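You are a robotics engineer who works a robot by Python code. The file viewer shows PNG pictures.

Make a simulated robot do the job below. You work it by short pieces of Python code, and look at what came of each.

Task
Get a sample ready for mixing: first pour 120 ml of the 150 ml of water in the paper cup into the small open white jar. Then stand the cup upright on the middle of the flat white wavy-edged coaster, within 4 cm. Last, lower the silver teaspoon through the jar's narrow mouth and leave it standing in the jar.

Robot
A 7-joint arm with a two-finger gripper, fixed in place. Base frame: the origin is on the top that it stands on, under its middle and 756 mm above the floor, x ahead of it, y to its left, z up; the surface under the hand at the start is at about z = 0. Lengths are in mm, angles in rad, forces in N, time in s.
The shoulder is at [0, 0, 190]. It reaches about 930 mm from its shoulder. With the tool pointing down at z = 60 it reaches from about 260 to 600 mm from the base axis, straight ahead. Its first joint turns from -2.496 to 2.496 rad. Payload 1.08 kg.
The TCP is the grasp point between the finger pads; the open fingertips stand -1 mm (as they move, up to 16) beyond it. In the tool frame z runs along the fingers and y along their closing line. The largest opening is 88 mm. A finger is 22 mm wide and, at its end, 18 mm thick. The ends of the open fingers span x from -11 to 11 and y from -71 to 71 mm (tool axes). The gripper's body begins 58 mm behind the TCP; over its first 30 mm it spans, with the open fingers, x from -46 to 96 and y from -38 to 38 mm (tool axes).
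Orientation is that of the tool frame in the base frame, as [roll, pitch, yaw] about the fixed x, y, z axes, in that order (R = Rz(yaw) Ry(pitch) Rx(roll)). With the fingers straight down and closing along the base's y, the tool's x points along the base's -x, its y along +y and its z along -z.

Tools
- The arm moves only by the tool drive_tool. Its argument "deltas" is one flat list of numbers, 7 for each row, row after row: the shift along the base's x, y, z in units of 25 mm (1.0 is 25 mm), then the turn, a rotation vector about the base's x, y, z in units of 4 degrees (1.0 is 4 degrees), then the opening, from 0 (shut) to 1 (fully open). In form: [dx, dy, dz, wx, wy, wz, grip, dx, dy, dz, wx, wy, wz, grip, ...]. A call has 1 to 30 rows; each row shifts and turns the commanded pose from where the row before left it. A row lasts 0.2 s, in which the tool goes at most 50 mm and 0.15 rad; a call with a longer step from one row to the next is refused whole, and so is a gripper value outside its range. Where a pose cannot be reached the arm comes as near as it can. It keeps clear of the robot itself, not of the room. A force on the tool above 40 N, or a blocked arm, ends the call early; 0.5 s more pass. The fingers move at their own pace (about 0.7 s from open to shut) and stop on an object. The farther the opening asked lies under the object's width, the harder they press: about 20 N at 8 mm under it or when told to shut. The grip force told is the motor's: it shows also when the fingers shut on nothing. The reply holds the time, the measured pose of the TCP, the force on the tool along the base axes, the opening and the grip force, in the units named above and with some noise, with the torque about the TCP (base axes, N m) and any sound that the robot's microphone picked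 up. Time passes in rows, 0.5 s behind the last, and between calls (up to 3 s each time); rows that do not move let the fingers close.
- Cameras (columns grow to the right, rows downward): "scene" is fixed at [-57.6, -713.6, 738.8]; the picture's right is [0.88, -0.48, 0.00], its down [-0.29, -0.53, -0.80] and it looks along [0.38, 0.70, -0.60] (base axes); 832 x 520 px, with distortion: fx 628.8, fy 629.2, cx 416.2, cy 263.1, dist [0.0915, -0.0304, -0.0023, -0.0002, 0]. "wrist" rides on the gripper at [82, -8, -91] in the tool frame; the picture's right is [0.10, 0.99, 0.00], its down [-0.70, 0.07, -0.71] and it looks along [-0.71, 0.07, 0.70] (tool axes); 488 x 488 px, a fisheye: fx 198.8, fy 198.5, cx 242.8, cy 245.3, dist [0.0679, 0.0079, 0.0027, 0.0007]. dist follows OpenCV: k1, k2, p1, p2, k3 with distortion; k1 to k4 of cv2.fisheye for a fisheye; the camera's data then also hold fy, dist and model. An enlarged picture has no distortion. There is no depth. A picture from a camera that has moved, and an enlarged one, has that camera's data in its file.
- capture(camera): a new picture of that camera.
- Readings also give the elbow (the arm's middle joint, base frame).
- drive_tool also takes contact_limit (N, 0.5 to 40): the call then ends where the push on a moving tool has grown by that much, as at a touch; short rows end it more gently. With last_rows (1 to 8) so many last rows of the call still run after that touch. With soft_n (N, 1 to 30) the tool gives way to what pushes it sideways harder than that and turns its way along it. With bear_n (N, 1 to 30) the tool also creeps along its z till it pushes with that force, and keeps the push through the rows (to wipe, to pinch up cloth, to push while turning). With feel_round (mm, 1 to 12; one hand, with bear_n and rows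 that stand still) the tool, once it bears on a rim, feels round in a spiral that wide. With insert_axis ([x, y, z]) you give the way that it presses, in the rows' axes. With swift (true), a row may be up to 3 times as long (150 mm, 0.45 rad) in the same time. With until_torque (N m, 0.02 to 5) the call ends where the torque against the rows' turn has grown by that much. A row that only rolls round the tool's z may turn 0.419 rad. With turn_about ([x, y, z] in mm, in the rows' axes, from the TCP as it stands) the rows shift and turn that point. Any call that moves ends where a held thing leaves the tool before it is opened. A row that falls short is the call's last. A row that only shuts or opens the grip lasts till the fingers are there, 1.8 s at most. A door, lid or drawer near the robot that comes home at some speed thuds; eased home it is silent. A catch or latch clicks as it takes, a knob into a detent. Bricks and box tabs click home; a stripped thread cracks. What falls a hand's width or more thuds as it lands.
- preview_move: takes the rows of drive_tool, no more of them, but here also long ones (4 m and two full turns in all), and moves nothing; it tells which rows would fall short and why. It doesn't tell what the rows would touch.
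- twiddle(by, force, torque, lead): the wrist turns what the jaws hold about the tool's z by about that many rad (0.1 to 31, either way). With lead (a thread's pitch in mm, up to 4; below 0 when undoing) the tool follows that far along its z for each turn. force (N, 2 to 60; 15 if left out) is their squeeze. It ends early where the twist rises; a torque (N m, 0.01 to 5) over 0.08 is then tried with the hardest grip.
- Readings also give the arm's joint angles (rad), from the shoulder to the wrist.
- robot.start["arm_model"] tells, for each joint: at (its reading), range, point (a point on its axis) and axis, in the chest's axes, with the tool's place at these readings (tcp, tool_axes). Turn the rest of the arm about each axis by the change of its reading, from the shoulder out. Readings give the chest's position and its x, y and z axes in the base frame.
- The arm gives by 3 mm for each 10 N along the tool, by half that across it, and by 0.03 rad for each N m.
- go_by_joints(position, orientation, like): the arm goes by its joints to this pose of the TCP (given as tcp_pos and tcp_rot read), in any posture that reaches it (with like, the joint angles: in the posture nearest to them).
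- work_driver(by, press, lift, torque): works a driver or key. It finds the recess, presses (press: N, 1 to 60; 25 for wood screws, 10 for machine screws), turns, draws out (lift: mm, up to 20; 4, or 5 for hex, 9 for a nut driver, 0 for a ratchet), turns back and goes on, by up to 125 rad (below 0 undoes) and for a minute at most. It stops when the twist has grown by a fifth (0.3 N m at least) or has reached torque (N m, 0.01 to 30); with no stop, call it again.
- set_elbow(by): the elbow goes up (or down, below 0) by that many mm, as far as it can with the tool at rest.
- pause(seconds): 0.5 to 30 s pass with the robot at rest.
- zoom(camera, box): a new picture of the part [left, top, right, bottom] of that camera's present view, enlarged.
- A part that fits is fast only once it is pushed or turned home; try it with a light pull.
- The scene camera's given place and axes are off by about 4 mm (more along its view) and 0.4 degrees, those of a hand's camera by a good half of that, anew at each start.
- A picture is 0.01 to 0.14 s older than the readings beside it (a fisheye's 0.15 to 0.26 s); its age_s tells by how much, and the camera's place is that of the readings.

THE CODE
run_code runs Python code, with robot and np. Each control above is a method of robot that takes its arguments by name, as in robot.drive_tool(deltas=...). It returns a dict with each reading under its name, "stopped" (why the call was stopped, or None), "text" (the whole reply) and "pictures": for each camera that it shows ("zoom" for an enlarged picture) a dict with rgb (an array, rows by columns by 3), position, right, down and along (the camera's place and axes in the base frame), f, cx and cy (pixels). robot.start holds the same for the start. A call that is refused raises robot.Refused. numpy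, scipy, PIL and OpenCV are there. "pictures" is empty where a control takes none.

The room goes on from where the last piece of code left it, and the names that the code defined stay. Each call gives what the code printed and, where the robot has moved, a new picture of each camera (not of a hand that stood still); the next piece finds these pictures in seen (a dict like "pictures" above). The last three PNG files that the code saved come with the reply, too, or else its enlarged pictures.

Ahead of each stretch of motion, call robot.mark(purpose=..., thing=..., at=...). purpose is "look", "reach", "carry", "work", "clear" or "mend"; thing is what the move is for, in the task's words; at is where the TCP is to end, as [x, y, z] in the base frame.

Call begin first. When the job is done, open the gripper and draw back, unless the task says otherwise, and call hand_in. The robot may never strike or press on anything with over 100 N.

Request:
begin()

```text
The code runs in /workdir/runs/start0.
clock: 0.0
tcp_pos: [419.4, 47.0, 354.7]
tcp_rot: [3.141, 0.0, -3.141]
contact_force: [0.4, 0.1, -0.5]
ft_torque: [0.03, -0.02, -0.01]
finger_gap: 87.9
gripper_force: 0.0
joint angles: [-0.072, 0.148, -0.03, 0.302, 0.056, 0.496, 0.093]
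elbow: [238.3, 29.9, 618.4]
chest position: [-0.2, -0.1, 274.2]
chest axes: [[1.0, -0.0004, 0.0], [0.0004, 1.0, 0.0], [0.0, 0.0, 1.0]]
at 0 s; pictures: scene, wrist
```

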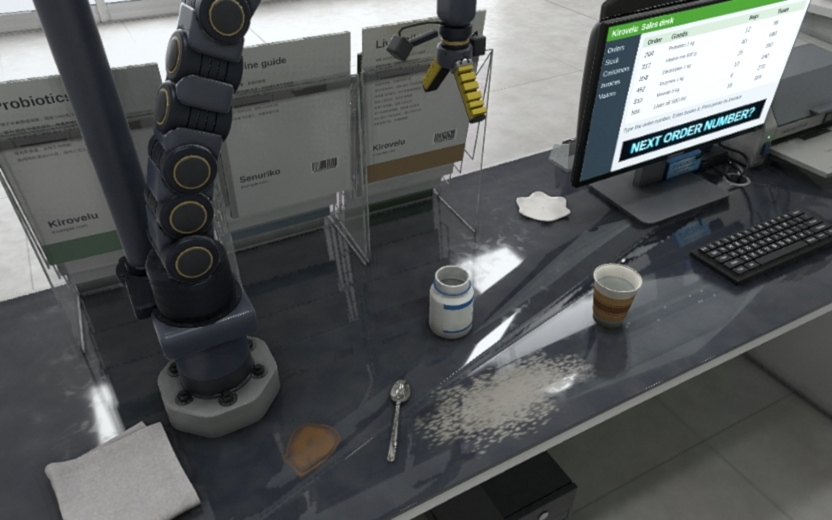

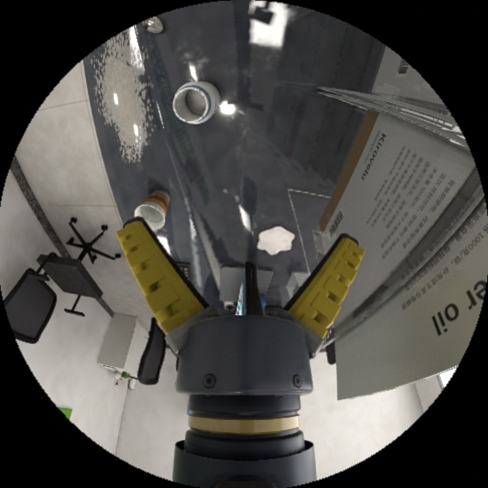

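```python
import pprint
s=robot.start
print({k:v for k,v in s.items() if k not in('pictures','text')})
for c,p in s['pictures'].items():
    print(c,{k:v for k,v in p.items() if k!='rgb'})
Z={}
for n,b in dict(jar=[402,255,502,345],cup=[565,250,665,340],spoon=[345,370,455,470]).items():
    r=robot.zoom(camera='scene',box=b); Z[n]=r['pictures']['zoom']
    print(n,{k:v for k,v in Z[n].items() if k!='rgb'},Z[n]['rgb'].shape)
```

```text
{'stopped': None, 'clock': 0.0, 'tcp_pos': [419.4, 47.0, 354.7], 'tcp_rot': [3.141, 0.0, -3.141], 'contact_force': [0.4, 0.1, -0.5], 'ft_torque': [0.03, -0.02, -0.01], 'finger_gap': 87.9, 'gripper_force': 0.0, 'joint angles': [-0.072, 0.148, -0.03, 0.302, 0.056, 0.496, 0.093], 'elbow': [238.3, 29.9, 618.4], 'chest position': [-0.2, -0.1, 274.2], 'chest axes': [[1.0, -0.0004, 0.0], [0.0004, 1.0, 0.0], [0.0, 0.0, 1.0]], 'arm_model': {'at': [-0.07086, 0.1487, -0.03054, 0.30159, 0.05533, 0.49637, 0.0932], 'range': [[-2.46091, 2.46091], [-0.41888, 0.64577], [-0.62832, 0.62832], [-0.29671, 0.64577], [-2.86234, 2.86234], [-0.68068, 0.68068], [-3.00197, 3.00197]], 'point': [[0.0, 0.0, -85.0], [24.7, 1.8, 109.1], [72.8, 6.9, 210.2], [237.0, 30.2, 341.8], [292.6, 35.4, 337.2], [419.2, 47.1, 252.8], [419.2, 47.1, 192.8]], 'axis': [[0.0, 0.0, -1.0], [-0.2126, 2.9925, 0.0], [1.7999, 0.1279, -0.8626], [-0.3879, 3.9751, -0.2201], [0.9924, 0.0923, -0.0819], [-0.2778, 2.9871, 0.0], [-0.0001, 0.0, -1.0]], 'slides': [False, False, False, False, False, False, False], 'tcp': [419.1, 47.1, 77.9], 'tool_axes': [[-1.0, 0.0004, 0.0001], [0.0004, 1.0, 0.0], [-0.0001, 0.0, -1.0]]}}
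scene {'position': array([ -57.6, -713.6,  738.8]), 'right': array([ 0.8786, -0.4776,  0.    ]), 'down': array([-0.2871, -0.5281, -0.7992]), 'along': array([ 0.3817,  0.7021, -0.6011]), 'f': 628.8, 'cx': 416.2, 'cy': 263.1, 'fy': 629.2, 'dist': array([ 0.0915, -0.0304, -0.0023, -0.0002,  0.    ]), 'model': 'radial', 'age_s': 0.073}
wrist {'position': array([335.6,  38.1, 445.7]), 'right': array([-0.1023,  0.9948,  0.0017]), 'down': array([0.7018, 0.071 , 0.7088]), 'along': array([ 0.705 ,  0.0736, -0.7054]), 'f': 198.8, 'cx': 242.8, 'cy': 245.3, 'fy': 198.5, 'dist': array([0.0679, 0.0079, 0.0027, 0.0007]), 'model': 'fisheye', 'age_s': 0.249}
jar {'position': array([ -57.6, -713.6,  738.8]), 'right': array([ 0.8786, -0.4776,  0.    ]), 'down': array([-0.2871, -0.5281, -0.7992]), 'along': array([ 0.3817,  0.7021, -0.6011]), 'f': 3625.9, 'cx': 209.8, 'cy': 46.5, 'age_s': 0.073} (518, 832, 3)
cup {'position': array([ -57.6, -713.6,  738.8]), 'right': array([ 0.8786, -0.4776,  0.    ]), 'down': array([-0.2871, -0.5281, -0.7992]), 'along': array([ 0.3817,  0.7021, -0.6011]), 'f': 3642.2, 'cx': -723.9, 'cy': 75.1, 'age_s': 0.073} (518, 832, 3)
spoon {'position': array([ -57.6, -713.6,  738.8]), 'right': array([ 0.8786, -0.4776,  0.    ]), 'down': array([-0.2871, -0.5281, -0.7992]), 'along': array([ 0.3817,  0.7021, -0.6011]), 'f': 3302.2, 'cx': 500.7, 'cy': -559.7, 'age_s': 0.073} (518, 832, 3)
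at 0 s; pictures: 002_zoom.png, 003_zoom.png, 004_zoom.png
```

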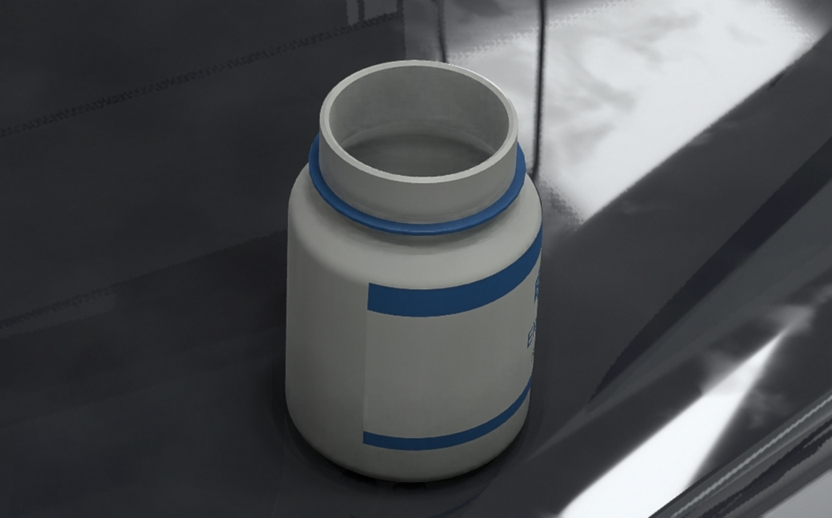

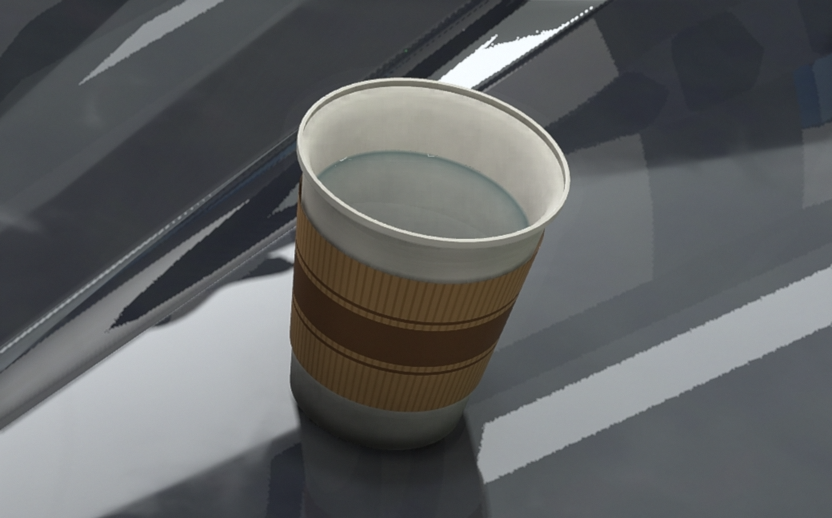

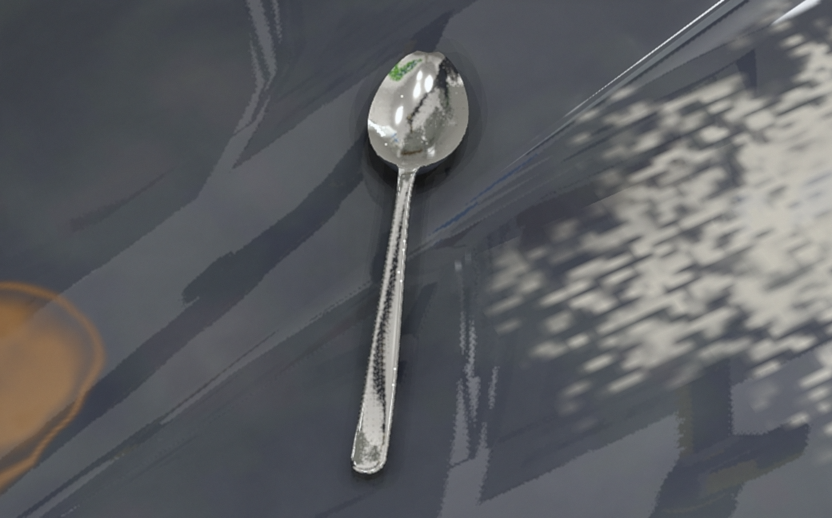

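```python
Z['coaster']=robot.zoom(camera='scene',box=[495,170,595,240])['pictures']['zoom']
Z['wjar']=robot.zoom(camera='wrist',box=[156,62,236,142])['pictures']['zoom']
Z['wcup']=robot.zoom(camera='wrist',box=[112,170,192,250])['pictures']['zoom']
for n in ['coaster','wjar','wcup']:
    print(n,{k:v for k,v in Z[n].items() if k!='rgb'},Z[n]['rgb'].shape)
print(robot.start['text'])
```

```text
coaster {'position': array([ -57.6, -713.6,  738.8]), 'right': array([ 0.8786, -0.4776,  0.    ]), 'down': array([-0.2871, -0.5281, -0.7992]), 'along': array([ 0.3817,  0.7021, -0.6011]), 'f': 4670.9, 'cx': -535.2, 'cy': 687.9, 'age_s': 0.073} (518, 832, 3)
wjar {'position': array([335.6,  38.1, 445.7]), 'right': array([-0.1023,  0.9948,  0.0017]), 'down': array([0.7018, 0.071 , 0.7088]), 'along': array([ 0.705 ,  0.0736, -0.7054]), 'f': 683.8, 'cx': 462.6, 'cy': 871.5, 'age_s': 0.249} (488, 488, 3)
wcup {'position': array([335.6,  38.1, 445.7]), 'right': array([-0.1023,  0.9948,  0.0017]), 'down': array([0.7018, 0.071 , 0.7088]), 'along': array([ 0.705 ,  0.0736, -0.7054]), 'f': 944.9, 'cx': 733.8, 'cy': 442.8, 'age_s': 0.249} (488, 488, 3)
clock: 0.0
tcp_pos: [419.4, 47.0, 354.7]
tcp_rot: [3.141, 0.0, -3.141]
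contact_force: [0.4, 0.1, -0.5]
ft_torque: [0.03, -0.02, -0.01]
finger_gap: 87.9
gripper_force: 0.0
joint angles: [-0.072, 0.148, -0.03, 0.302, 0.056, 0.496, 0.093]
elbow: [238.3, 29.9, 618.4]
chest position: [-0.2, -0.1, 274.2]
chest axes: [[1.0, -0.0004, 0.0], [0.0004, 1.0, 0.0], [0.0, 0.0, 1.0]]
at 0 s; pictures: 005_zoom.png, 006_zoom.png, 007_zoom.png
```

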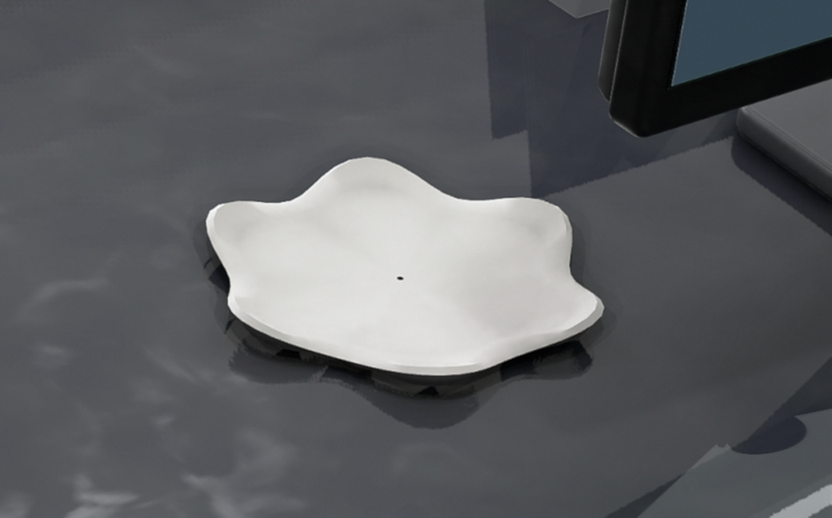

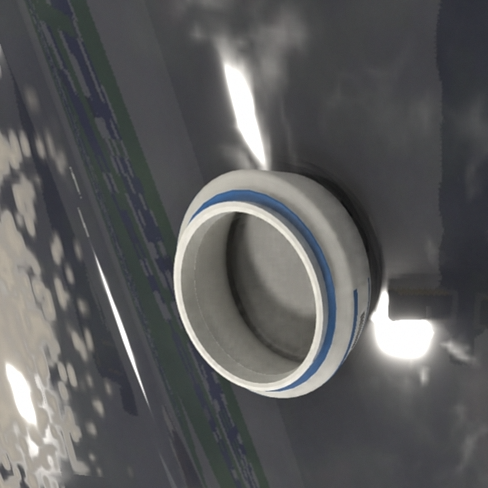

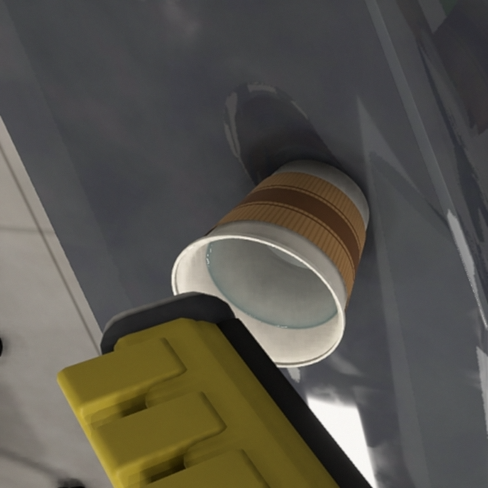

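```python
import cv2
from PIL import Image, ImageDraw
from scipy.optimize import least_squares
from scipy.spatial.transform import Rotation as Rot
np.set_printoptions(precision=2,suppress=True,linewidth=160)
def camR(p): return np.array([p['right'],p['down'],p['along']],float)
def proj(p,X):
    X=np.atleast_2d(np.array(X,float)); c=(X-p['position'])@camR(p).T
    m=p.get('model'); K=np.array([[p['f'],0,p['cx']],[0,p.get('fy',p['f']),p['cy']],[0,0,1.]])
    if m=='fisheye':
        r=np.hypot(c[:,0],c[:,1]); th=np.arctan2(r,c[:,2]); k=p['dist']
        td=th*(1+k[0]*th**2+k[1]*th**4+k[2]*th**6+k[3]*th**8)
        return np.c_[K[0,0]*td*c[:,0]/r+K[0,2],K[1,1]*td*c[:,1]/r+K[1,2]]
    if m=='radial':
        return cv2.projectPoints(c,np.zeros(3),np.zeros(3),K,np.array(p['dist'],float))[0][:,0]
    return np.c_[K[0,0]*c[:,0]/c[:,2]+K[0,2],K[1,1]*c[:,1]/c[:,2]+K[1,2]]
def ray(p,uv):
    uv=np.atleast_2d(np.array(uv,float)); m=p.get('model')
    K=np.array([[p['f'],0,p['cx']],[0,p.get('fy',p['f']),p['cy']],[0,0,1.]])
    x=(uv[:,0]-K[0,2])/K[0,0]; y=(uv[:,1]-K[1,2])/K[1,1]
    if m=='fisheye':
        td=np.hypot(x,y); th=td.copy(); k=p['dist']
        for i in range(50): th=td/(1+k[0]*th**2+k[1]*th**4+k[2]*th**6+k[3]*th**8)*.5+.5*th
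        c=np.c_[np.sin(th)*x/td,np.sin(th)*y/td,np.cos(th)]
    elif m=='radial':
        n=cv2.undistortPoints(uv[:,None],K,np.array(p['dist'],float))[:,0]; c=np.c_[n,np.ones(len(n))]
    else: c=np.c_[x,y,np.ones(len(x))]
    d=c@camR(p); return d/np.linalg.norm(d,axis=1)[:,None]
def onz(p,uv,z):
    d=ray(p,uv); t=(z-p['position'][2])/d[:,2]; return p['position']+d*t[:,None]
def tri(*obs):
    A=np.zeros((3,3));b=np.zeros(3)
    for p,uv in obs:
        d=ray(p,uv)[0];M=np.eye(3)-np.outer(d,d);A+=M;b+=M@p['position']
    X=np.linalg.solve(A,b); return X,[np.linalg.norm(np.cross(X-p['position'],ray(p,uv)[0])) for p,uv in obs]
def circ(c,r,n=200):
    a=np.linspace(0,2*np.pi,n); return np.c_[c[0]+r*np.cos(a),c[1]+r*np.sin(a),np.full(n,c[2])]
def fitc(P):
    A=np.c_[2*P[:,0],2*P[:,1],np.ones(len(P))]; s=np.linalg.lstsq(A,(P[:,:2]**2).sum(1),rcond=None)[0]
    r=np.sqrt(s[2]+s[0]**2+s[1]**2); return np.array([s[0],s[1],r,np.std(np.hypot(P[:,0]-s[0],P[:,1]-s[1]))])
def over(p,curves,name,sc=1):
    im=Image.fromarray(p['rgb']); 
    if sc!=1: im=im.resize((im.width*sc,im.height*sc),Image.LANCZOS)
    d=ImageDraw.Draw(im)
    for C in curves:
        uv=(proj(p,C)+.5)*sc-.5
        for u,v in uv: d.point((u,v),fill=(255,0,0))
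    im.save(name)
jar_s=[(319,120),(332,90),(370,67),(415,60),(470,70),(505,94),(518,124),(505,153),(470,174),(420,183),(370,174),(335,152)]
jar_w=[(174,272),(184,228),(225,201),(270,211),(310,254),(328,312),(315,365),(270,391),(225,375),(187,325)]
cup_s=[(297,143),(310,107),(350,84),(400,77),(460,86),(520,112),(560,150),(570,183),(555,218),(510,241),(460,247),(400,238),(340,211),(308,175)]
cup_w=[(172,280),(185,248),(230,235),(280,247),(325,279),(346,322),(335,353),(295,367)]
for z in range(70,121,5):
    print(z,'jar',fitc(onz(Z['jar'],jar_s,z)),fitc(onz(Z['wjar'],jar_w,z)),'cup',fitc(onz(Z['cup'],cup_s,z)),fitc(onz(Z['wcup'],cup_w,z)))
print('jar base',fitc(onz(Z['jar'],[(287,405),(300,438),(340,468),(400,482),(460,474),(505,450),(527,420)],3)))
print('cup base',fitc(onz(Z['cup'],[(291,385),(300,410),(330,432),(385,449),(430,445),(458,425)],0)))
print('coaster',onz(Z['coaster'],[(400,278)],5),onz(Z['coaster'],[(400,278)],0))
print('spoon',onz(Z['spoon'],[(425,52),(407,170),(367,473)],5))
```

```text
70 jar [404.38   5.71  29.61   0.2 ] [379.8  -46.38  31.29   0.47] cup [ 648.02 -132.66   39.98    0.59] [ 639.5  -163.95   40.23    0.39]
75 jar [400.93   0.33  29.38   0.2 ] [379.21 -45.26  30.88   0.47] cup [ 642.75 -137.01   39.68    0.59] [ 635.46 -161.26   39.69    0.39]
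80 jar [397.47  -5.05  29.16   0.2 ] [378.62 -44.13  30.46   0.46] cup [ 637.47 -141.35   39.38    0.58] [ 631.41 -158.57   39.16    0.38]
85 jar [394.02 -10.43  28.94   0.2 ] [378.03 -43.01  30.04   0.46] cup [ 632.2  -145.69   39.08    0.58] [ 627.37 -155.88   38.62    0.38]
90 jar [390.57 -15.8   28.72   0.2 ] [377.44 -41.88  29.63   0.45] cup [ 626.92 -150.04   38.79    0.58] [ 623.32 -153.19   38.08    0.37]
95 jar [387.11 -21.18  28.5    0.2 ] [376.86 -40.76  29.21   0.44] cup [ 621.65 -154.38   38.49    0.57] [ 619.28 -150.5    37.55    0.37]
100 jar [383.66 -26.56  28.28   0.2 ] [376.27 -39.64  28.8    0.44] cup [ 616.37 -158.72   38.19    0.57] [ 615.23 -147.81   37.01    0.36]
105 jar [380.2  -31.94  28.06   0.19] [375.68 -38.51  28.38   0.43] cup [ 611.1  -163.07   37.89    0.56] [ 611.19 -145.13   36.48    0.35]
110 jar [376.75 -37.31  27.84   0.19] [375.09 -37.39  27.96   0.42] cup [ 605.82 -167.41   37.59    0.56] [ 607.15 -142.44   35.94    0.35]
115 jar [373.3  -42.69  27.61   0.19] [374.5  -36.26  27.55   0.42] cup [ 600.55 -171.75   37.29    0.55] [ 603.1  -139.75   35.41    0.34]
120 jar [369.84 -48.07  27.39   0.19] [373.92 -35.14  27.13   0.41] cup [ 595.27 -176.1    36.99    0.55] [ 599.06 -137.06   34.87    0.34]
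jar base [377.81 -35.72  36.32   0.37]
cup base [ 627.64 -149.73   25.53    0.28]
coaster [[747.85 188.6    5.  ]] [[753.33 194.75   0.  ]]
spoon [[ 244.46 -110.98    5.  ]
 [ 219.17 -148.46    5.  ]
 [ 163.43 -233.95    5.  ]]
at 0 s; pictures: none, as the robot has not moved
```

```python
Z['grip']=robot.zoom(camera='scene',box=[360,0,560,130])['pictures']['zoom']
Z['mon']=robot.zoom(camera='scene',box=[420,0,832,260])['pictures']['zoom']
Z['wmid']=robot.zoom(camera='wrist',box=[110,150,380,400])['pictures']['zoom']
```

```text
at 0 s; pictures: 008_zoom.png, 009_zoom.png, 010_zoom.png
```

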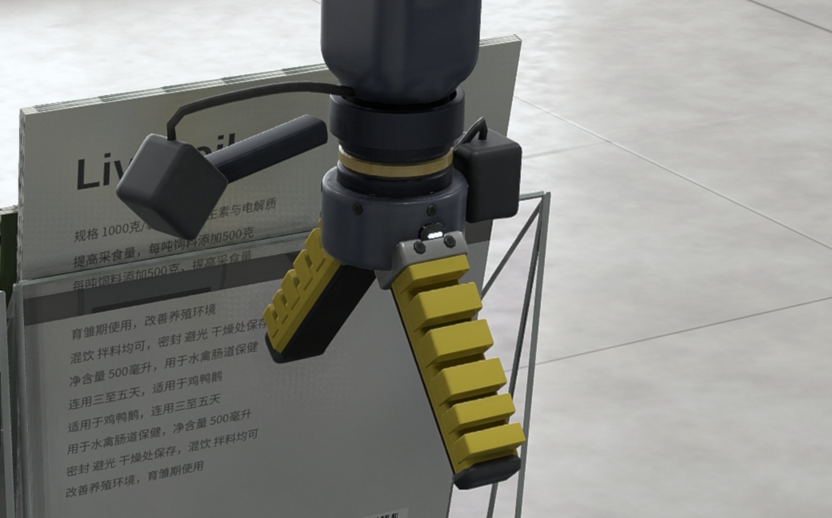

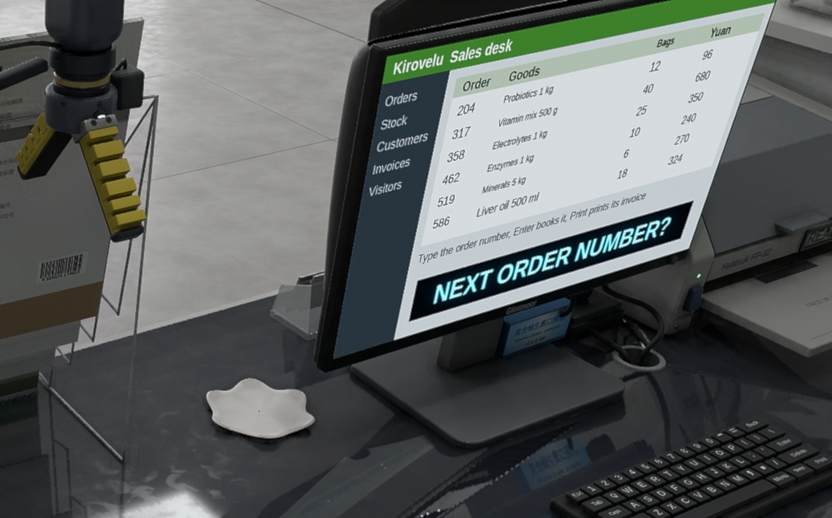

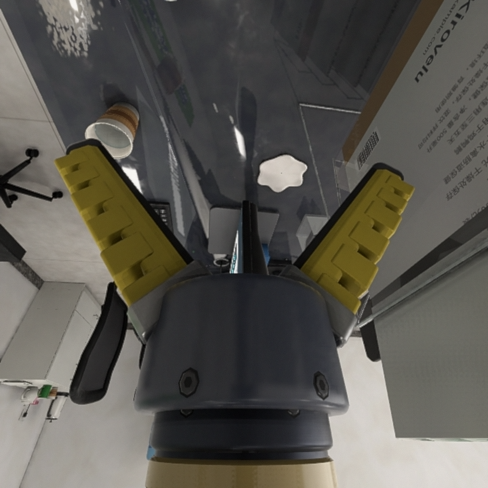

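```python
def RT(rpy): return Rot.from_euler('xyz',rpy).as_matrix()
R0=RT(s['tcp_rot']);p0=np.array(s['tcp_pos'])
def ontoolx(p,uv,x,R=R0,t=p0):
    d=ray(p,uv)@R; o=(p['position']-t)@R; k=(x-o[0])/d[:,0]; return o+d*k[:,None]
print('left',ontoolx(Z['wmid'],[(55,160),(68,148),(92,139),(102,144),(150,207),(195,262),(128,305)],11))
print('right',ontoolx(Z['wmid'],[(415,187),(403,172),(380,163),(372,168),(330,220),(293,265),(360,315)],11))
print('scene near finger',ontoolx(Z['grip'],[(458,488),(453,475),(420,380),(388,290),(378,275)],11))
print('scene far finger',ontoolx(Z['grip'],[(280,362),(268,345),(310,300),(340,262)],11))
print('coaster',tri((Z['coaster'],(400,278)),(Z['wmid'],(282,173))))
print('mon bottom-left',tri((Z['mon'],(325,371)),(Z['wmid'],(248,201))))
print('mon base',onz(Z['mon'],[(352,368),(460,445),(622,395)],5),onz(Z['wmid'],[(211,209),(211,255)],5))
print('stand corner',onz(Z['mon'],[(123,460),(45,380)],0),onz(Z['wmid'],[(300,103),(360,112),(310,190)],0))
sc=s['pictures']['scene']
print('stands',onz(sc,[(368,263),(330,215),(476,234)],0))
print('table front',onz(sc,[(400,517),(600,420),(830,310)],0))
print('keyboard',onz(sc,[(692,255),(738,283),(800,212)],0))
Z['fl']=robot.zoom(camera='wrist',box=[110,205,230,335])['pictures']['zoom']
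```

```text
left [[ 11.   -73.15 -14.81]
 [ 11.   -71.73  -7.13]
 [ 11.   -64.96  -0.02]
 [ 11.   -59.75  -2.86]
 [ 11.   -32.14 -34.83]
 [ 11.   -14.38 -54.28]
 [ 11.   -30.11 -66.98]]
right [[ 11.    74.98 -15.26]
 [ 11.    73.94  -6.  ]
 [ 11.    65.07  -0.85]
 [ 11.    59.63  -4.89]
 [ 11.    31.96 -35.67]
 [ 11.    15.52 -53.75]
 [ 11.    32.23 -67.5 ]]
scene near finger [[ 11.   -63.25  -3.84]
 [ 11.   -59.69  -7.27]
 [ 11.   -35.79 -33.27]
 [ 11.   -12.61 -57.8 ]
 [ 11.    -5.64 -60.9 ]]
scene far finger [[ 11.    63.43  -4.82]
 [ 11.    72.92  -8.27]
 [ 11.    41.44 -36.38]
 [ 11.    20.53 -57.25]]
coaster (array([742.01, 182.79,   9.33]), [np.float64(0.7462523570476814), np.float64(0.746252357047696)])
mon bottom-left (array([745.8 , 100.37,  99.6 ]), [np.float64(1.499070541911681), np.float64(1.4990705419116064)])
mon base [[ 899.05  212.97    5.  ]
 [ 891.27   35.56    5.  ]
 [1121.89   24.31    5.  ]] [[ 898.85   20.65    5.  ]
 [1153.13   27.44    5.  ]]
stand corner [[571.3  186.16   0.  ]
 [581.35 364.75   0.  ]] [[566.22 179.22   0.  ]
 [573.09 300.48  -0.  ]
 [801.65 270.5    0.  ]]
stands [[328.94 194.58   0.  ]
 [330.05 390.94   0.  ]
 [568.86 178.29   0.  ]]
table front [[ 138.96 -309.31    0.  ]
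 [ 465.01 -312.32    0.  ]
 [ 974.11 -311.62    0.  ]]
keyboard [[ 897.69  -85.95    0.  ]
 [ 901.6  -187.53    0.  ]
 [1211.57  -82.65    0.  ]]
at 0 s; pictures: 011_zoom.png
```

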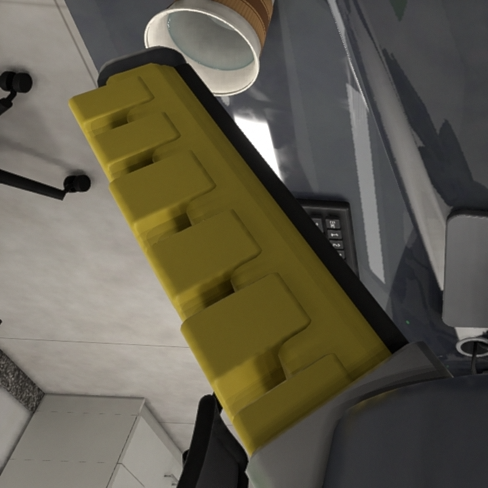

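```python
Z['stand']=robot.zoom(camera='scene',box=[310,20,630,280])['pictures']['zoom']
Z['wstand']=robot.zoom(camera='wrist',box=[270,90,440,260])['pictures']['zoom']
Z['wmon']=robot.zoom(camera='wrist',box=[210,220,310,320])['pictures']['zoom']
```

```text
at 0 s; pictures: 012_zoom.png, 013_zoom.png, 014_zoom.png
```

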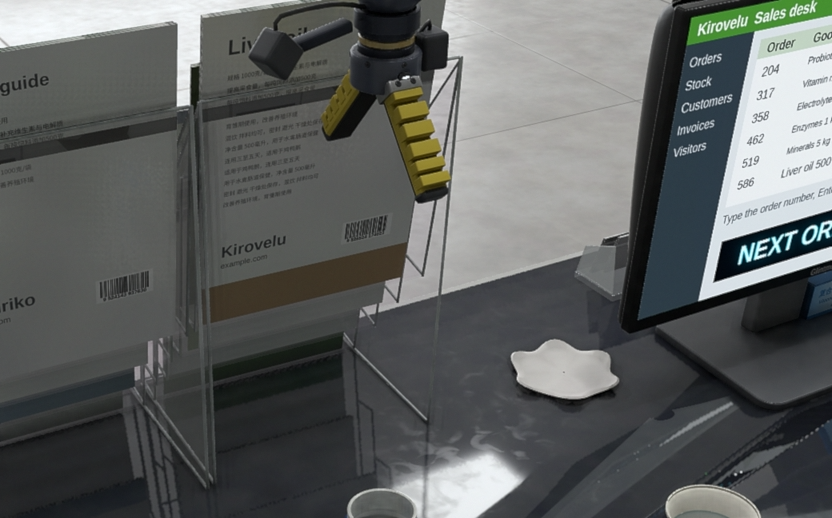

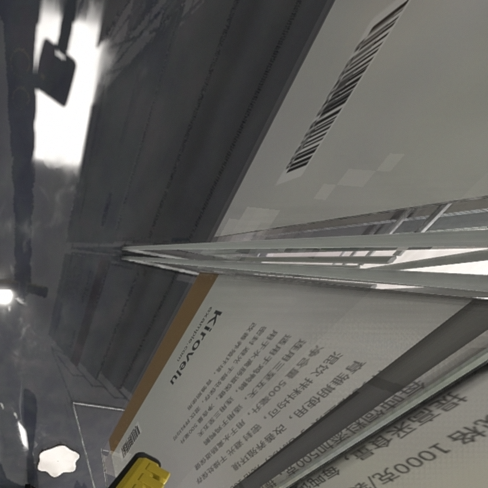

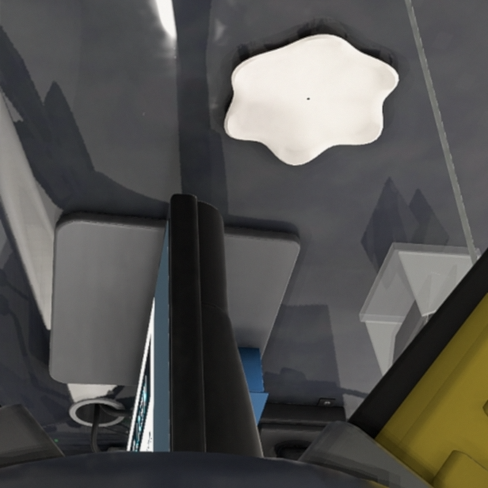

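```python
def onax(p,uv,ax,val):
    d=ray(p,uv); t=(val-p['position'][ax])/d[:,ax]; return p['position']+d*t[:,None]
print('panel',onax(Z['stand'],[(428,421),(440,280),(463,58),(345,338)],0,570))
print('panel w',onax(Z['wmon'],[(408,0),(475,260)],0,570))
print('panel2',onax(Z['stand'],[(210,487),(198,105)],0,333))
print('coaster',tri((Z['coaster'],(400,278)),(Z['wmon'],(308.5,98.5))))
print('mon',tri((Z['mon'],(325,371)),(Z['wmon'],(172,197))),tri((Z['mon'],(315,358)),(Z['wmon'],(196,196))))
print('mon w',onax(Z['wmon'],[(172,197),(196,196),(220,212),(172,450),(205,450),(262,450)],0,745))
print('mon s',onax(Z['mon'],[(325,371),(315,358),(365,50),(338,110)],0,745))
print('coaster tips',[tri((Z['coaster'],a),(Z['wmon'],b)) for a,b in [((208,212),(398,76)),((368,158),(381,130)),((560,205),(297,164)),((603,305),(226,130))]])
AM=s['arm_model'];chest=np.array(s['chest position'])
q0=np.array(AM['at']);rng=np.array(AM['range']);AX=np.array(AM['axis']);PT=np.array(AM['point'])
def fk(q,pts=False):
    R=np.eye(3);t=np.zeros(3);P=[]
    for i in range(7):
        P.append(R@PT[i]+t+chest)
        Ri=Rot.from_rotvec(AX[i]*(q[i]-q0[i])).as_matrix()
        t=t+R@(PT[i]-Ri@PT[i]);R=R@Ri
    pos=R@np.array(AM['tcp'])+t+chest;Rt=R@np.array(AM['tool_axes']).T
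    return (pos,Rt,np.array(P)) if pts else (pos,Rt)
print(fk(q0,True))
```

```text
panel [[570.   183.51   1.9 ]
 [570.   179.51 166.08]
 [570.   168.37 380.44]
 [570.   355.82  11.64]]
panel w [[570.   173.76 125.29]
 [570.   168.28 265.94]]
panel2 [[333.   207.75 -13.94]
 [333.   187.05 375.82]]
coaster (array([740.45, 180.84,  11.03]), [np.float64(0.5313191814792478), np.float64(0.5313191814792915)])
mon (array([733.85,  87.88, 109.79]), [np.float64(0.9434029962497873), np.float64(0.9434029962498719)]) (array([727.83, 100.34, 116.95]), [np.float64(3.9646112279890215), np.float64(3.9646112279889065)])
mon w [[745.    89.4   99.11]
 [745.   103.73  97.13]
 [745.   117.54 108.16]
 [745.    87.38 253.93]
 [745.   103.05 253.21]
 [745.   130.41 251.95]]
mon s [[745.    98.5  102.14]
 [745.   115.17 108.49]
 [745.   116.97 407.76]
 [745.   138.05 349.81]]
coaster tips [(array([708.24, 231.2 ,  16.94]), [np.float64(0.5746026404295167), np.float64(0.5746026404297582)]), (array([768.25, 236.87,  12.19]), [np.float64(3.8226107222107943), np.float64(3.822610722210944)]), (array([802.57, 185.89,  14.44]), [np.float64(1.5436639549273254), np.float64(1.5436639549273332)]), (array([770.28, 129.49,  19.29]), [np.float64(2.7335326825548263), np.float64(2.7335326825548862)])]
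(array([418.9,  47. , 352.1]), array([[-1.,  0., -0.],
       [ 0.,  1.,  0.],
       [ 0.,  0., -1.]]), array([[ -0.2,  -0.1, 189.2],
       [ 24.5,   1.7, 383.3],
       [ 72.6,   6.8, 484.4],
       [236.8,  30.1, 616. ],
       [292.4,  35.3, 611.4],
       [419. ,  47. , 527. ],
       [419. ,  47. , 467. ]]))
at 0 s; pictures: none, as the robot has not moved
```

```python
Z['cup6']=robot.zoom(camera='scene',box=[580,258,655,332])['pictures']['zoom']
p=Z['cup']
wl=[(320,175),(345,158),(390,151),(430,155),(480,176),(515,203),(527,224)]
rimc=fitc(onz(p,cup_s,91));print('rim',rimc)
for z in range(55,76,2):
    P=onz(p,wl,z); r=np.hypot(P[:,0]-rimc[0],P[:,1]-rimc[1]); print(z,r.mean().round(2),r.std().round(2),fitc(P))
c=rimc[:2]
over(Z['cup6'],[circ([*c,91],38.7),circ([*c,0],25.5),circ([*c,65],33.3)],'a.png')
print({k:v for k,v in Z['cup6'].items() if k!='rgb'})
```

```text
rim [ 625.87 -150.91   38.73    0.58]
55 46.66 3.61 [ 640.63 -138.37   31.73    0.35]
57 44.34 3.27 [ 638.59 -140.05   31.64    0.35]
59 42.06 2.9 [ 636.55 -141.74   31.54    0.35]
61 39.83 2.48 [ 634.51 -143.42   31.45    0.35]
63 37.66 2.02 [ 632.46 -145.1    31.36    0.35]
65 35.57 1.52 [ 630.42 -146.78   31.26    0.35]
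67 33.55 0.96 [ 628.38 -148.47   31.17    0.34]
69 31.63 0.46 [ 626.34 -150.15   31.08    0.34]
71 29.82 0.64 [ 624.29 -151.83   30.99    0.34]
73 28.13 1.37 [ 622.25 -153.51   30.89    0.34]
75 26.57 2.23 [ 620.21 -155.19   30.8     0.34]
{'position': array([ -57.6, -713.6,  738.8]), 'right': array([ 0.88, -0.48,  0.  ]), 'down': array([-0.29, -0.53, -0.8 ]), 'along': array([ 0.38,  0.7 , -0.6 ]), 'f': 4436.6, 'cx': -990.7, 'cy': 34.9, 'age_s': 0.073}
at 0 s; pictures: a.png
```

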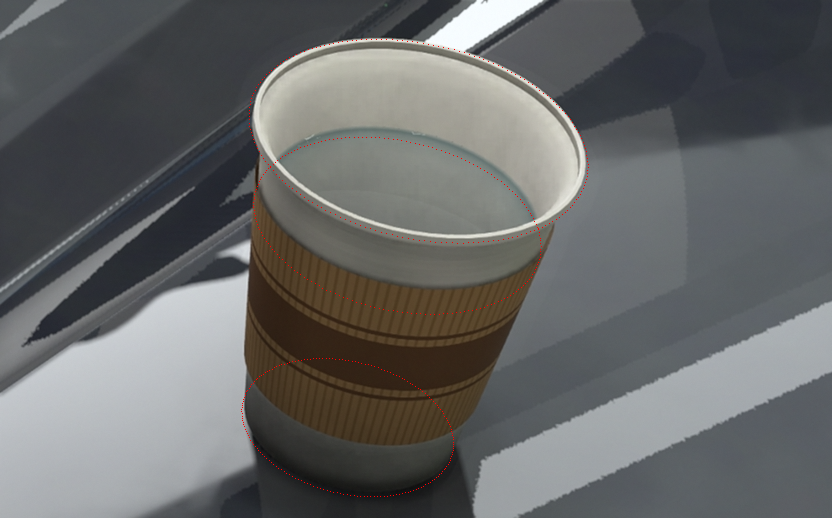

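```python
def Rside(psi,th):
    psi,th=np.radians([psi,th]); z=np.array([np.cos(psi)*np.cos(th),np.sin(psi)*np.cos(th),-np.sin(th)])
    x=np.array([np.cos(psi)*np.sin(th),np.sin(psi)*np.sin(th),np.cos(th)]); return np.c_[x,np.cross(z,x),z]
scl=np.linalg.norm(AX,axis=1)
def ik(pos,R,qi,w=1e-2):
    def f(q):
        p_,R_=fk(q); return np.r_[(p_-pos),200*Rot.from_matrix(R_@R.T).as_rotvec(),w*100*(q-qi)*scl]
    r=least_squares(f,np.clip(qi,rng[:,0]+1e-4,rng[:,1]-1e-4),bounds=(rng[:,0],rng[:,1]))
    return r.x,np.linalg.norm(r.fun[:6])
print(rng.T)
for psi in [-14,0,15,30,45]:
    q,e=ik(np.array([620,-151,50.]),Rside(psi,15),np.array([.3,.3,0,.4,0,-.3,2.5]));print('grasp',psi,q,round(e,1),fk(q,True)[2][[3,5]].ravel())
    q,e=ik(np.array([620,-151,50.]),Rside(psi,15),np.array([.3,.3,0,.4,2.,.3,1.]));print('graspB',psi,q,round(e,1),fk(q,True)[2][[3,5]].ravel())
for psi in [20,28,35]:
    q,e=ik(np.array([737,179,60.]),Rside(psi,15),np.array([-.2,.3,0,.4,0,-.3,2.5]));print('place',psi,q,round(e,1),fk(q,True)[2][[3,5]].ravel())
    q,e=ik(np.array([737,179,60.]),Rside(psi,15),np.array([-.2,.3,0,.4,2,.3,1.]));print('placeB',psi,q,round(e,1),fk(q,True)[2][[3,5]].ravel())
for psi in [30,45,60,80]:
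  for t in [0,40,70]:
    d=np.array([np.cos(np.radians(psi)),np.sin(np.radians(psi)),0])
    q,e=ik(np.array([376,-37,135.])-65*d,Rside(psi,15+t),np.array([.5,.1,0,.5,0,0,2.]));print('pour',psi,t,q,round(e,1),fk(q,True)[2][[3,5]].ravel())
```

```text
[[-2.46 -0.42 -0.63 -0.3  -2.86 -0.68 -3.  ]
 [ 2.46  0.65  0.63  0.65  2.86  0.68  3.  ]]
grasp -14 [ 0.27  0.62 -0.01 -0.02  0.13  0.02  3.  ] 9.8 [ 280.92  -73.8   211.86  449.05 -107.8   102.41]
graspB -14 [0.09 0.63 0.13 0.14 2.86 0.2  0.28] 16.4 [ 273.05  -71.74  204.74  445.45 -118.26  107.21]
grasp 0 [ 0.66  0.6  -0.24  0.01 -0.03  0.02  3.  ] 36.2 [ 273.76  -95.67  227.68  440.77 -114.92  113.06]
graspB 0 [0.35 0.61 0.04 0.16 2.52 0.23 0.4 ] 16.9 [ 271.34 -111.96  217.27  439.23 -142.19  106.36]
grasp 15 [ 0.8   0.58 -0.35  0.04 -0.11  0.01  3.  ] 76.0 [ 272.58 -102.51  249.03  431.15 -114.01  122.04]
graspB 15 [0.4  0.6  0.08 0.12 1.94 0.26 0.83] 35.0 [ 259.58 -141.29  222.34  430.62 -171.92  116.45]
grasp 30 [ 0.84  0.56 -0.4   0.08 -0.2  -0.03  3.  ] 116.9 [ 274.69 -101.6   265.04  419.52 -112.79  122.55]
graspB 30 [0.44 0.6  0.09 0.08 1.58 0.32 1.11] 56.8 [ 253.28 -156.64  226.7   427.81 -195.63  129.61]
grasp 45 [ 0.75  0.54 -0.36  0.15 -0.41 -0.12  3.  ] 155.6 [ 287.93  -96.19  279.46  400.2  -124.93  112.21]
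graspB 45 [0.48 0.59 0.09 0.06 1.4  0.37 1.2 ] 81.7 [ 252.36 -165.87  234.02  428.22 -212.04  142.66]
place 20 [-0.18  0.57 -0.02 -0.02  0.13  0.09  2.98] 110.5 [303.09  66.33 247.59 480.88 117.04 162.59]
placeB 20 [-0.2   0.57  0.02  0.16  2.86  0.17  0.2 ] 110.1 [305.15  57.71 248.34 482.12 107.96 161.42]
place 28 [-0.15  0.58 -0.01 -0.03  0.42  0.12  2.64] 116.4 [304.71  50.74 244.69 483.69 111.95 169.7 ]
placeB 28 [-0.17  0.57  0.01  0.17  2.72  0.18  0.27] 114.4 [307.82  48.05 250.38 481.73 102.99 160.16]
place 35 [-0.13  0.58  0.02 -0.02  0.77  0.15  2.24] 123.2 [306.38  32.58 243.35 487.06  98.54 176.94]
placeB 35 [-0.14  0.57  0.03  0.16  2.5   0.19  0.41] 120.5 [310.22  35.83 252.28 481.65  94.52 159.69]
pour 30 0 [ 0.39  0.46  0.13  0.53 -1.09 -0.48  2.77] 0.0 [ 289.45 -170.26  346.51  173.38 -153.98  180.19]
pour 30 40 [ 0.27  0.29  0.54  0.51 -0.44  0.01  1.87] 0.0 [ 185.75 -223.4   446.85  232.77 -119.68  278.23]
pour 30 70 [0.3  0.28 0.   0.48 0.2  0.11 2.14] 0.0 [300.09 -90.71 512.16 306.42 -77.16 309.23]
pour 45 0 [ 0.54  0.45 -0.02  0.5  -1.25 -0.46  2.96] 0.0 [ 296.04 -167.61  361.51  210.56 -202.43  180.19]
pour 45 40 [ 0.32  0.29  0.53  0.46 -0.13  0.13  1.3 ] 0.0 [ 174.48 -233.06  445.54  259.05 -153.93  278.24]
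pour 45 70 [0.29 0.29 0.04 0.46 0.08 0.14 1.94] 0.0 [ 296.62 -101.8   511.29  319.19  -93.8   309.23]
pour 60 0 [ 0.53  0.44  0.01  0.47 -1.53 -0.43  3.  ] 19.6 [ 292.44 -174.79  370.59  241.74 -229.08  181.17]
pour 60 40 [0.37 0.31 0.4  0.42 0.14 0.23 0.98] 0.0 [ 207.53 -226.23  456.92  293.3  -180.22  278.23]
pour 60 70 [0.28 0.29 0.06 0.43 0.01 0.18 1.71] 0.0 [ 294.97 -108.56  508.55  335.82 -106.56  309.23]
pour 80 0 [ 0.57  0.44 -0.06  0.44 -1.75 -0.44  3.  ] 53.1 [ 298.14 -164.33  372.57  286.11 -245.4   186.34]
pour 80 40 [0.44 0.33 0.2  0.36 0.34 0.35 0.78] 0.0 [ 256.   -199.9   460.1   347.27 -199.86  278.23]
pour 80 70 [ 0.27  0.29  0.07  0.39 -0.01  0.23  1.37] 0.0 [ 297.57 -108.61  502.08  362.03 -116.1   309.23]
at 0 s; pictures: none, as the robot has not moved
```

```python
def rows_from(poses,start):
    out=[];pp,Rp=start
    for P,R,g in poses:
        out+= list((np.array(P)-pp)/25)+list(np.degrees(Rot.from_matrix(R@Rp.T).as_rotvec())/4)+[float(g)]
        pp,Rp=np.array(P,float),R
    return [float(x) for x in out]
cur=(p0.copy(),R0.copy())
def prev(poses,start=None):
    try: r=robot.preview_move(deltas=rows_from(poses,start or cur)); return r
    except robot.Refused as e: return {'text':'REF '+str(e)}
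Rm=Rside(30,75)
for name,P,R in [('g0',[620,-151,50],Rside(0,15)),('g-14',[620,-151,50],Rside(-14,15)),('g20',[620,-151,50],Rside(20,15)),('p28',[737,179,60],Rside(28,15)),('p14',[737,179,60],Rside(14,15))]:
    r=prev([([450,-50,300],Rside(90,90),1),([480,-100,250],Rm,1),(P,R,1)])
    print(name,r['text']); 
print(r.keys())
```

```text
g0 every row is in reach
g-14 every row is in reach
g20 every row is in reach
p28 would fall short: row 3 (row 3: joint 2 at its end (1 is at the shoulder); short by 3.0 mm and 0.0 rad; no clear posture reaches the last pose from here; it does with the tool turned by [-0.052, -0.035, -0.244] rad about the base axes)
p14 every row is in reach
dict_keys(['stopped', 'text', 'every row is in reach', 'pictures'])
at 0 s; pictures: scene, wrist
```

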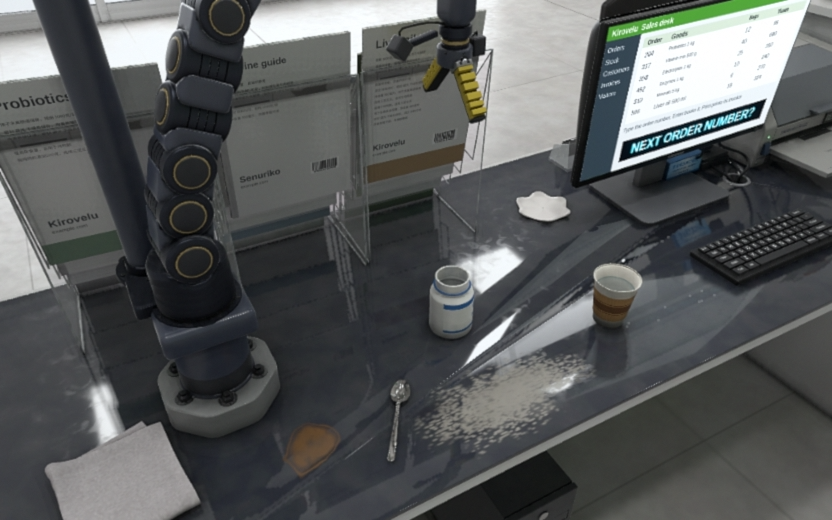

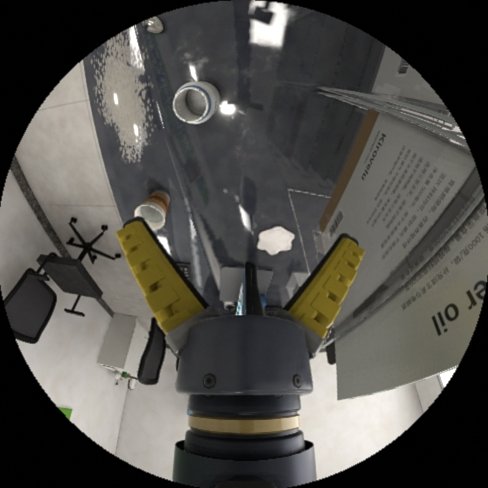

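```python
for th in [10,15,20,25,30]:
    line=[]
    for psi in [20,24,28,32]:
        ok=[]
        for z in [55,65]:
            r=prev([([450,-50,300],Rside(90,90),1),([480,-100,250],Rm,1),([650,130,100],Rside(psi,th),1),([738,179,z],Rside(psi,th),1)])
            t=r['text']; ok.append('ok' if t.startswith('every') else t.split('short by')[1][:20] if 'short by' in t else t)
        line.append((psi,ok))
    print(th,line)
print(onax(sc,[(195,258),(188,215),(190,172),(228,15)],1,-40))
Z['arm']=robot.zoom(camera='scene',box=[60,0,480,300])['pictures']['zoom']
```

```text
10 [(20, [' 3.0 mm and 0.0 rad;', 'ok']), (24, [' 6.0 mm and 0.0 rad;', 'ok']), (28, [' 10.0 mm and 0.0 rad', ' 5.0 mm and 0.0 rad;']), (32, [' 15.0 mm and 0.0 rad', ' 10.0 mm and 0.0 rad'])]
15 [(20, ['ok', 'ok']), (24, ['ok', 'ok']), (28, [' 6.0 mm and 0.0 rad;', 'ok']), (32, [' 11.0 mm and 0.0 rad', ' 6.0 mm and 0.0 rad;'])]
20 [(20, ['ok', 'ok']), (24, ['ok', 'ok']), (28, [' 3.0 mm and 0.0 rad;', 'ok']), (32, [' 8.0 mm and 0.0 rad;', ' 5.0 mm and 0.0 rad;'])]
25 [(20, ['ok', 'ok']), (24, ['ok', 'ok']), (28, [' 5.0 mm and 0.0 rad;', 'ok']), (32, [' 8.0 mm and 0.0 rad;', ' 6.0 mm and 0.0 rad;'])]
30 [(20, [' 9.0 mm and 0.0 rad;', ' 8.0 mm and 0.0 rad;']), (24, [' 6.0 mm and 0.0 rad;', 'ok']), (28, [' 6.0 mm and 0.0 rad;', 'ok']), (32, [' 10.0 mm and 0.0 rad', ' 7.0 mm and 0.0 rad;'])]
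[[  2.76 -40.   279.45]
 [  7.55 -40.   339.69]
 [ 21.22 -40.   392.21]
 [ 93.81 -40.   549.98]]
at 0 s; pictures: scene, wrist, 062_zoom.png
```

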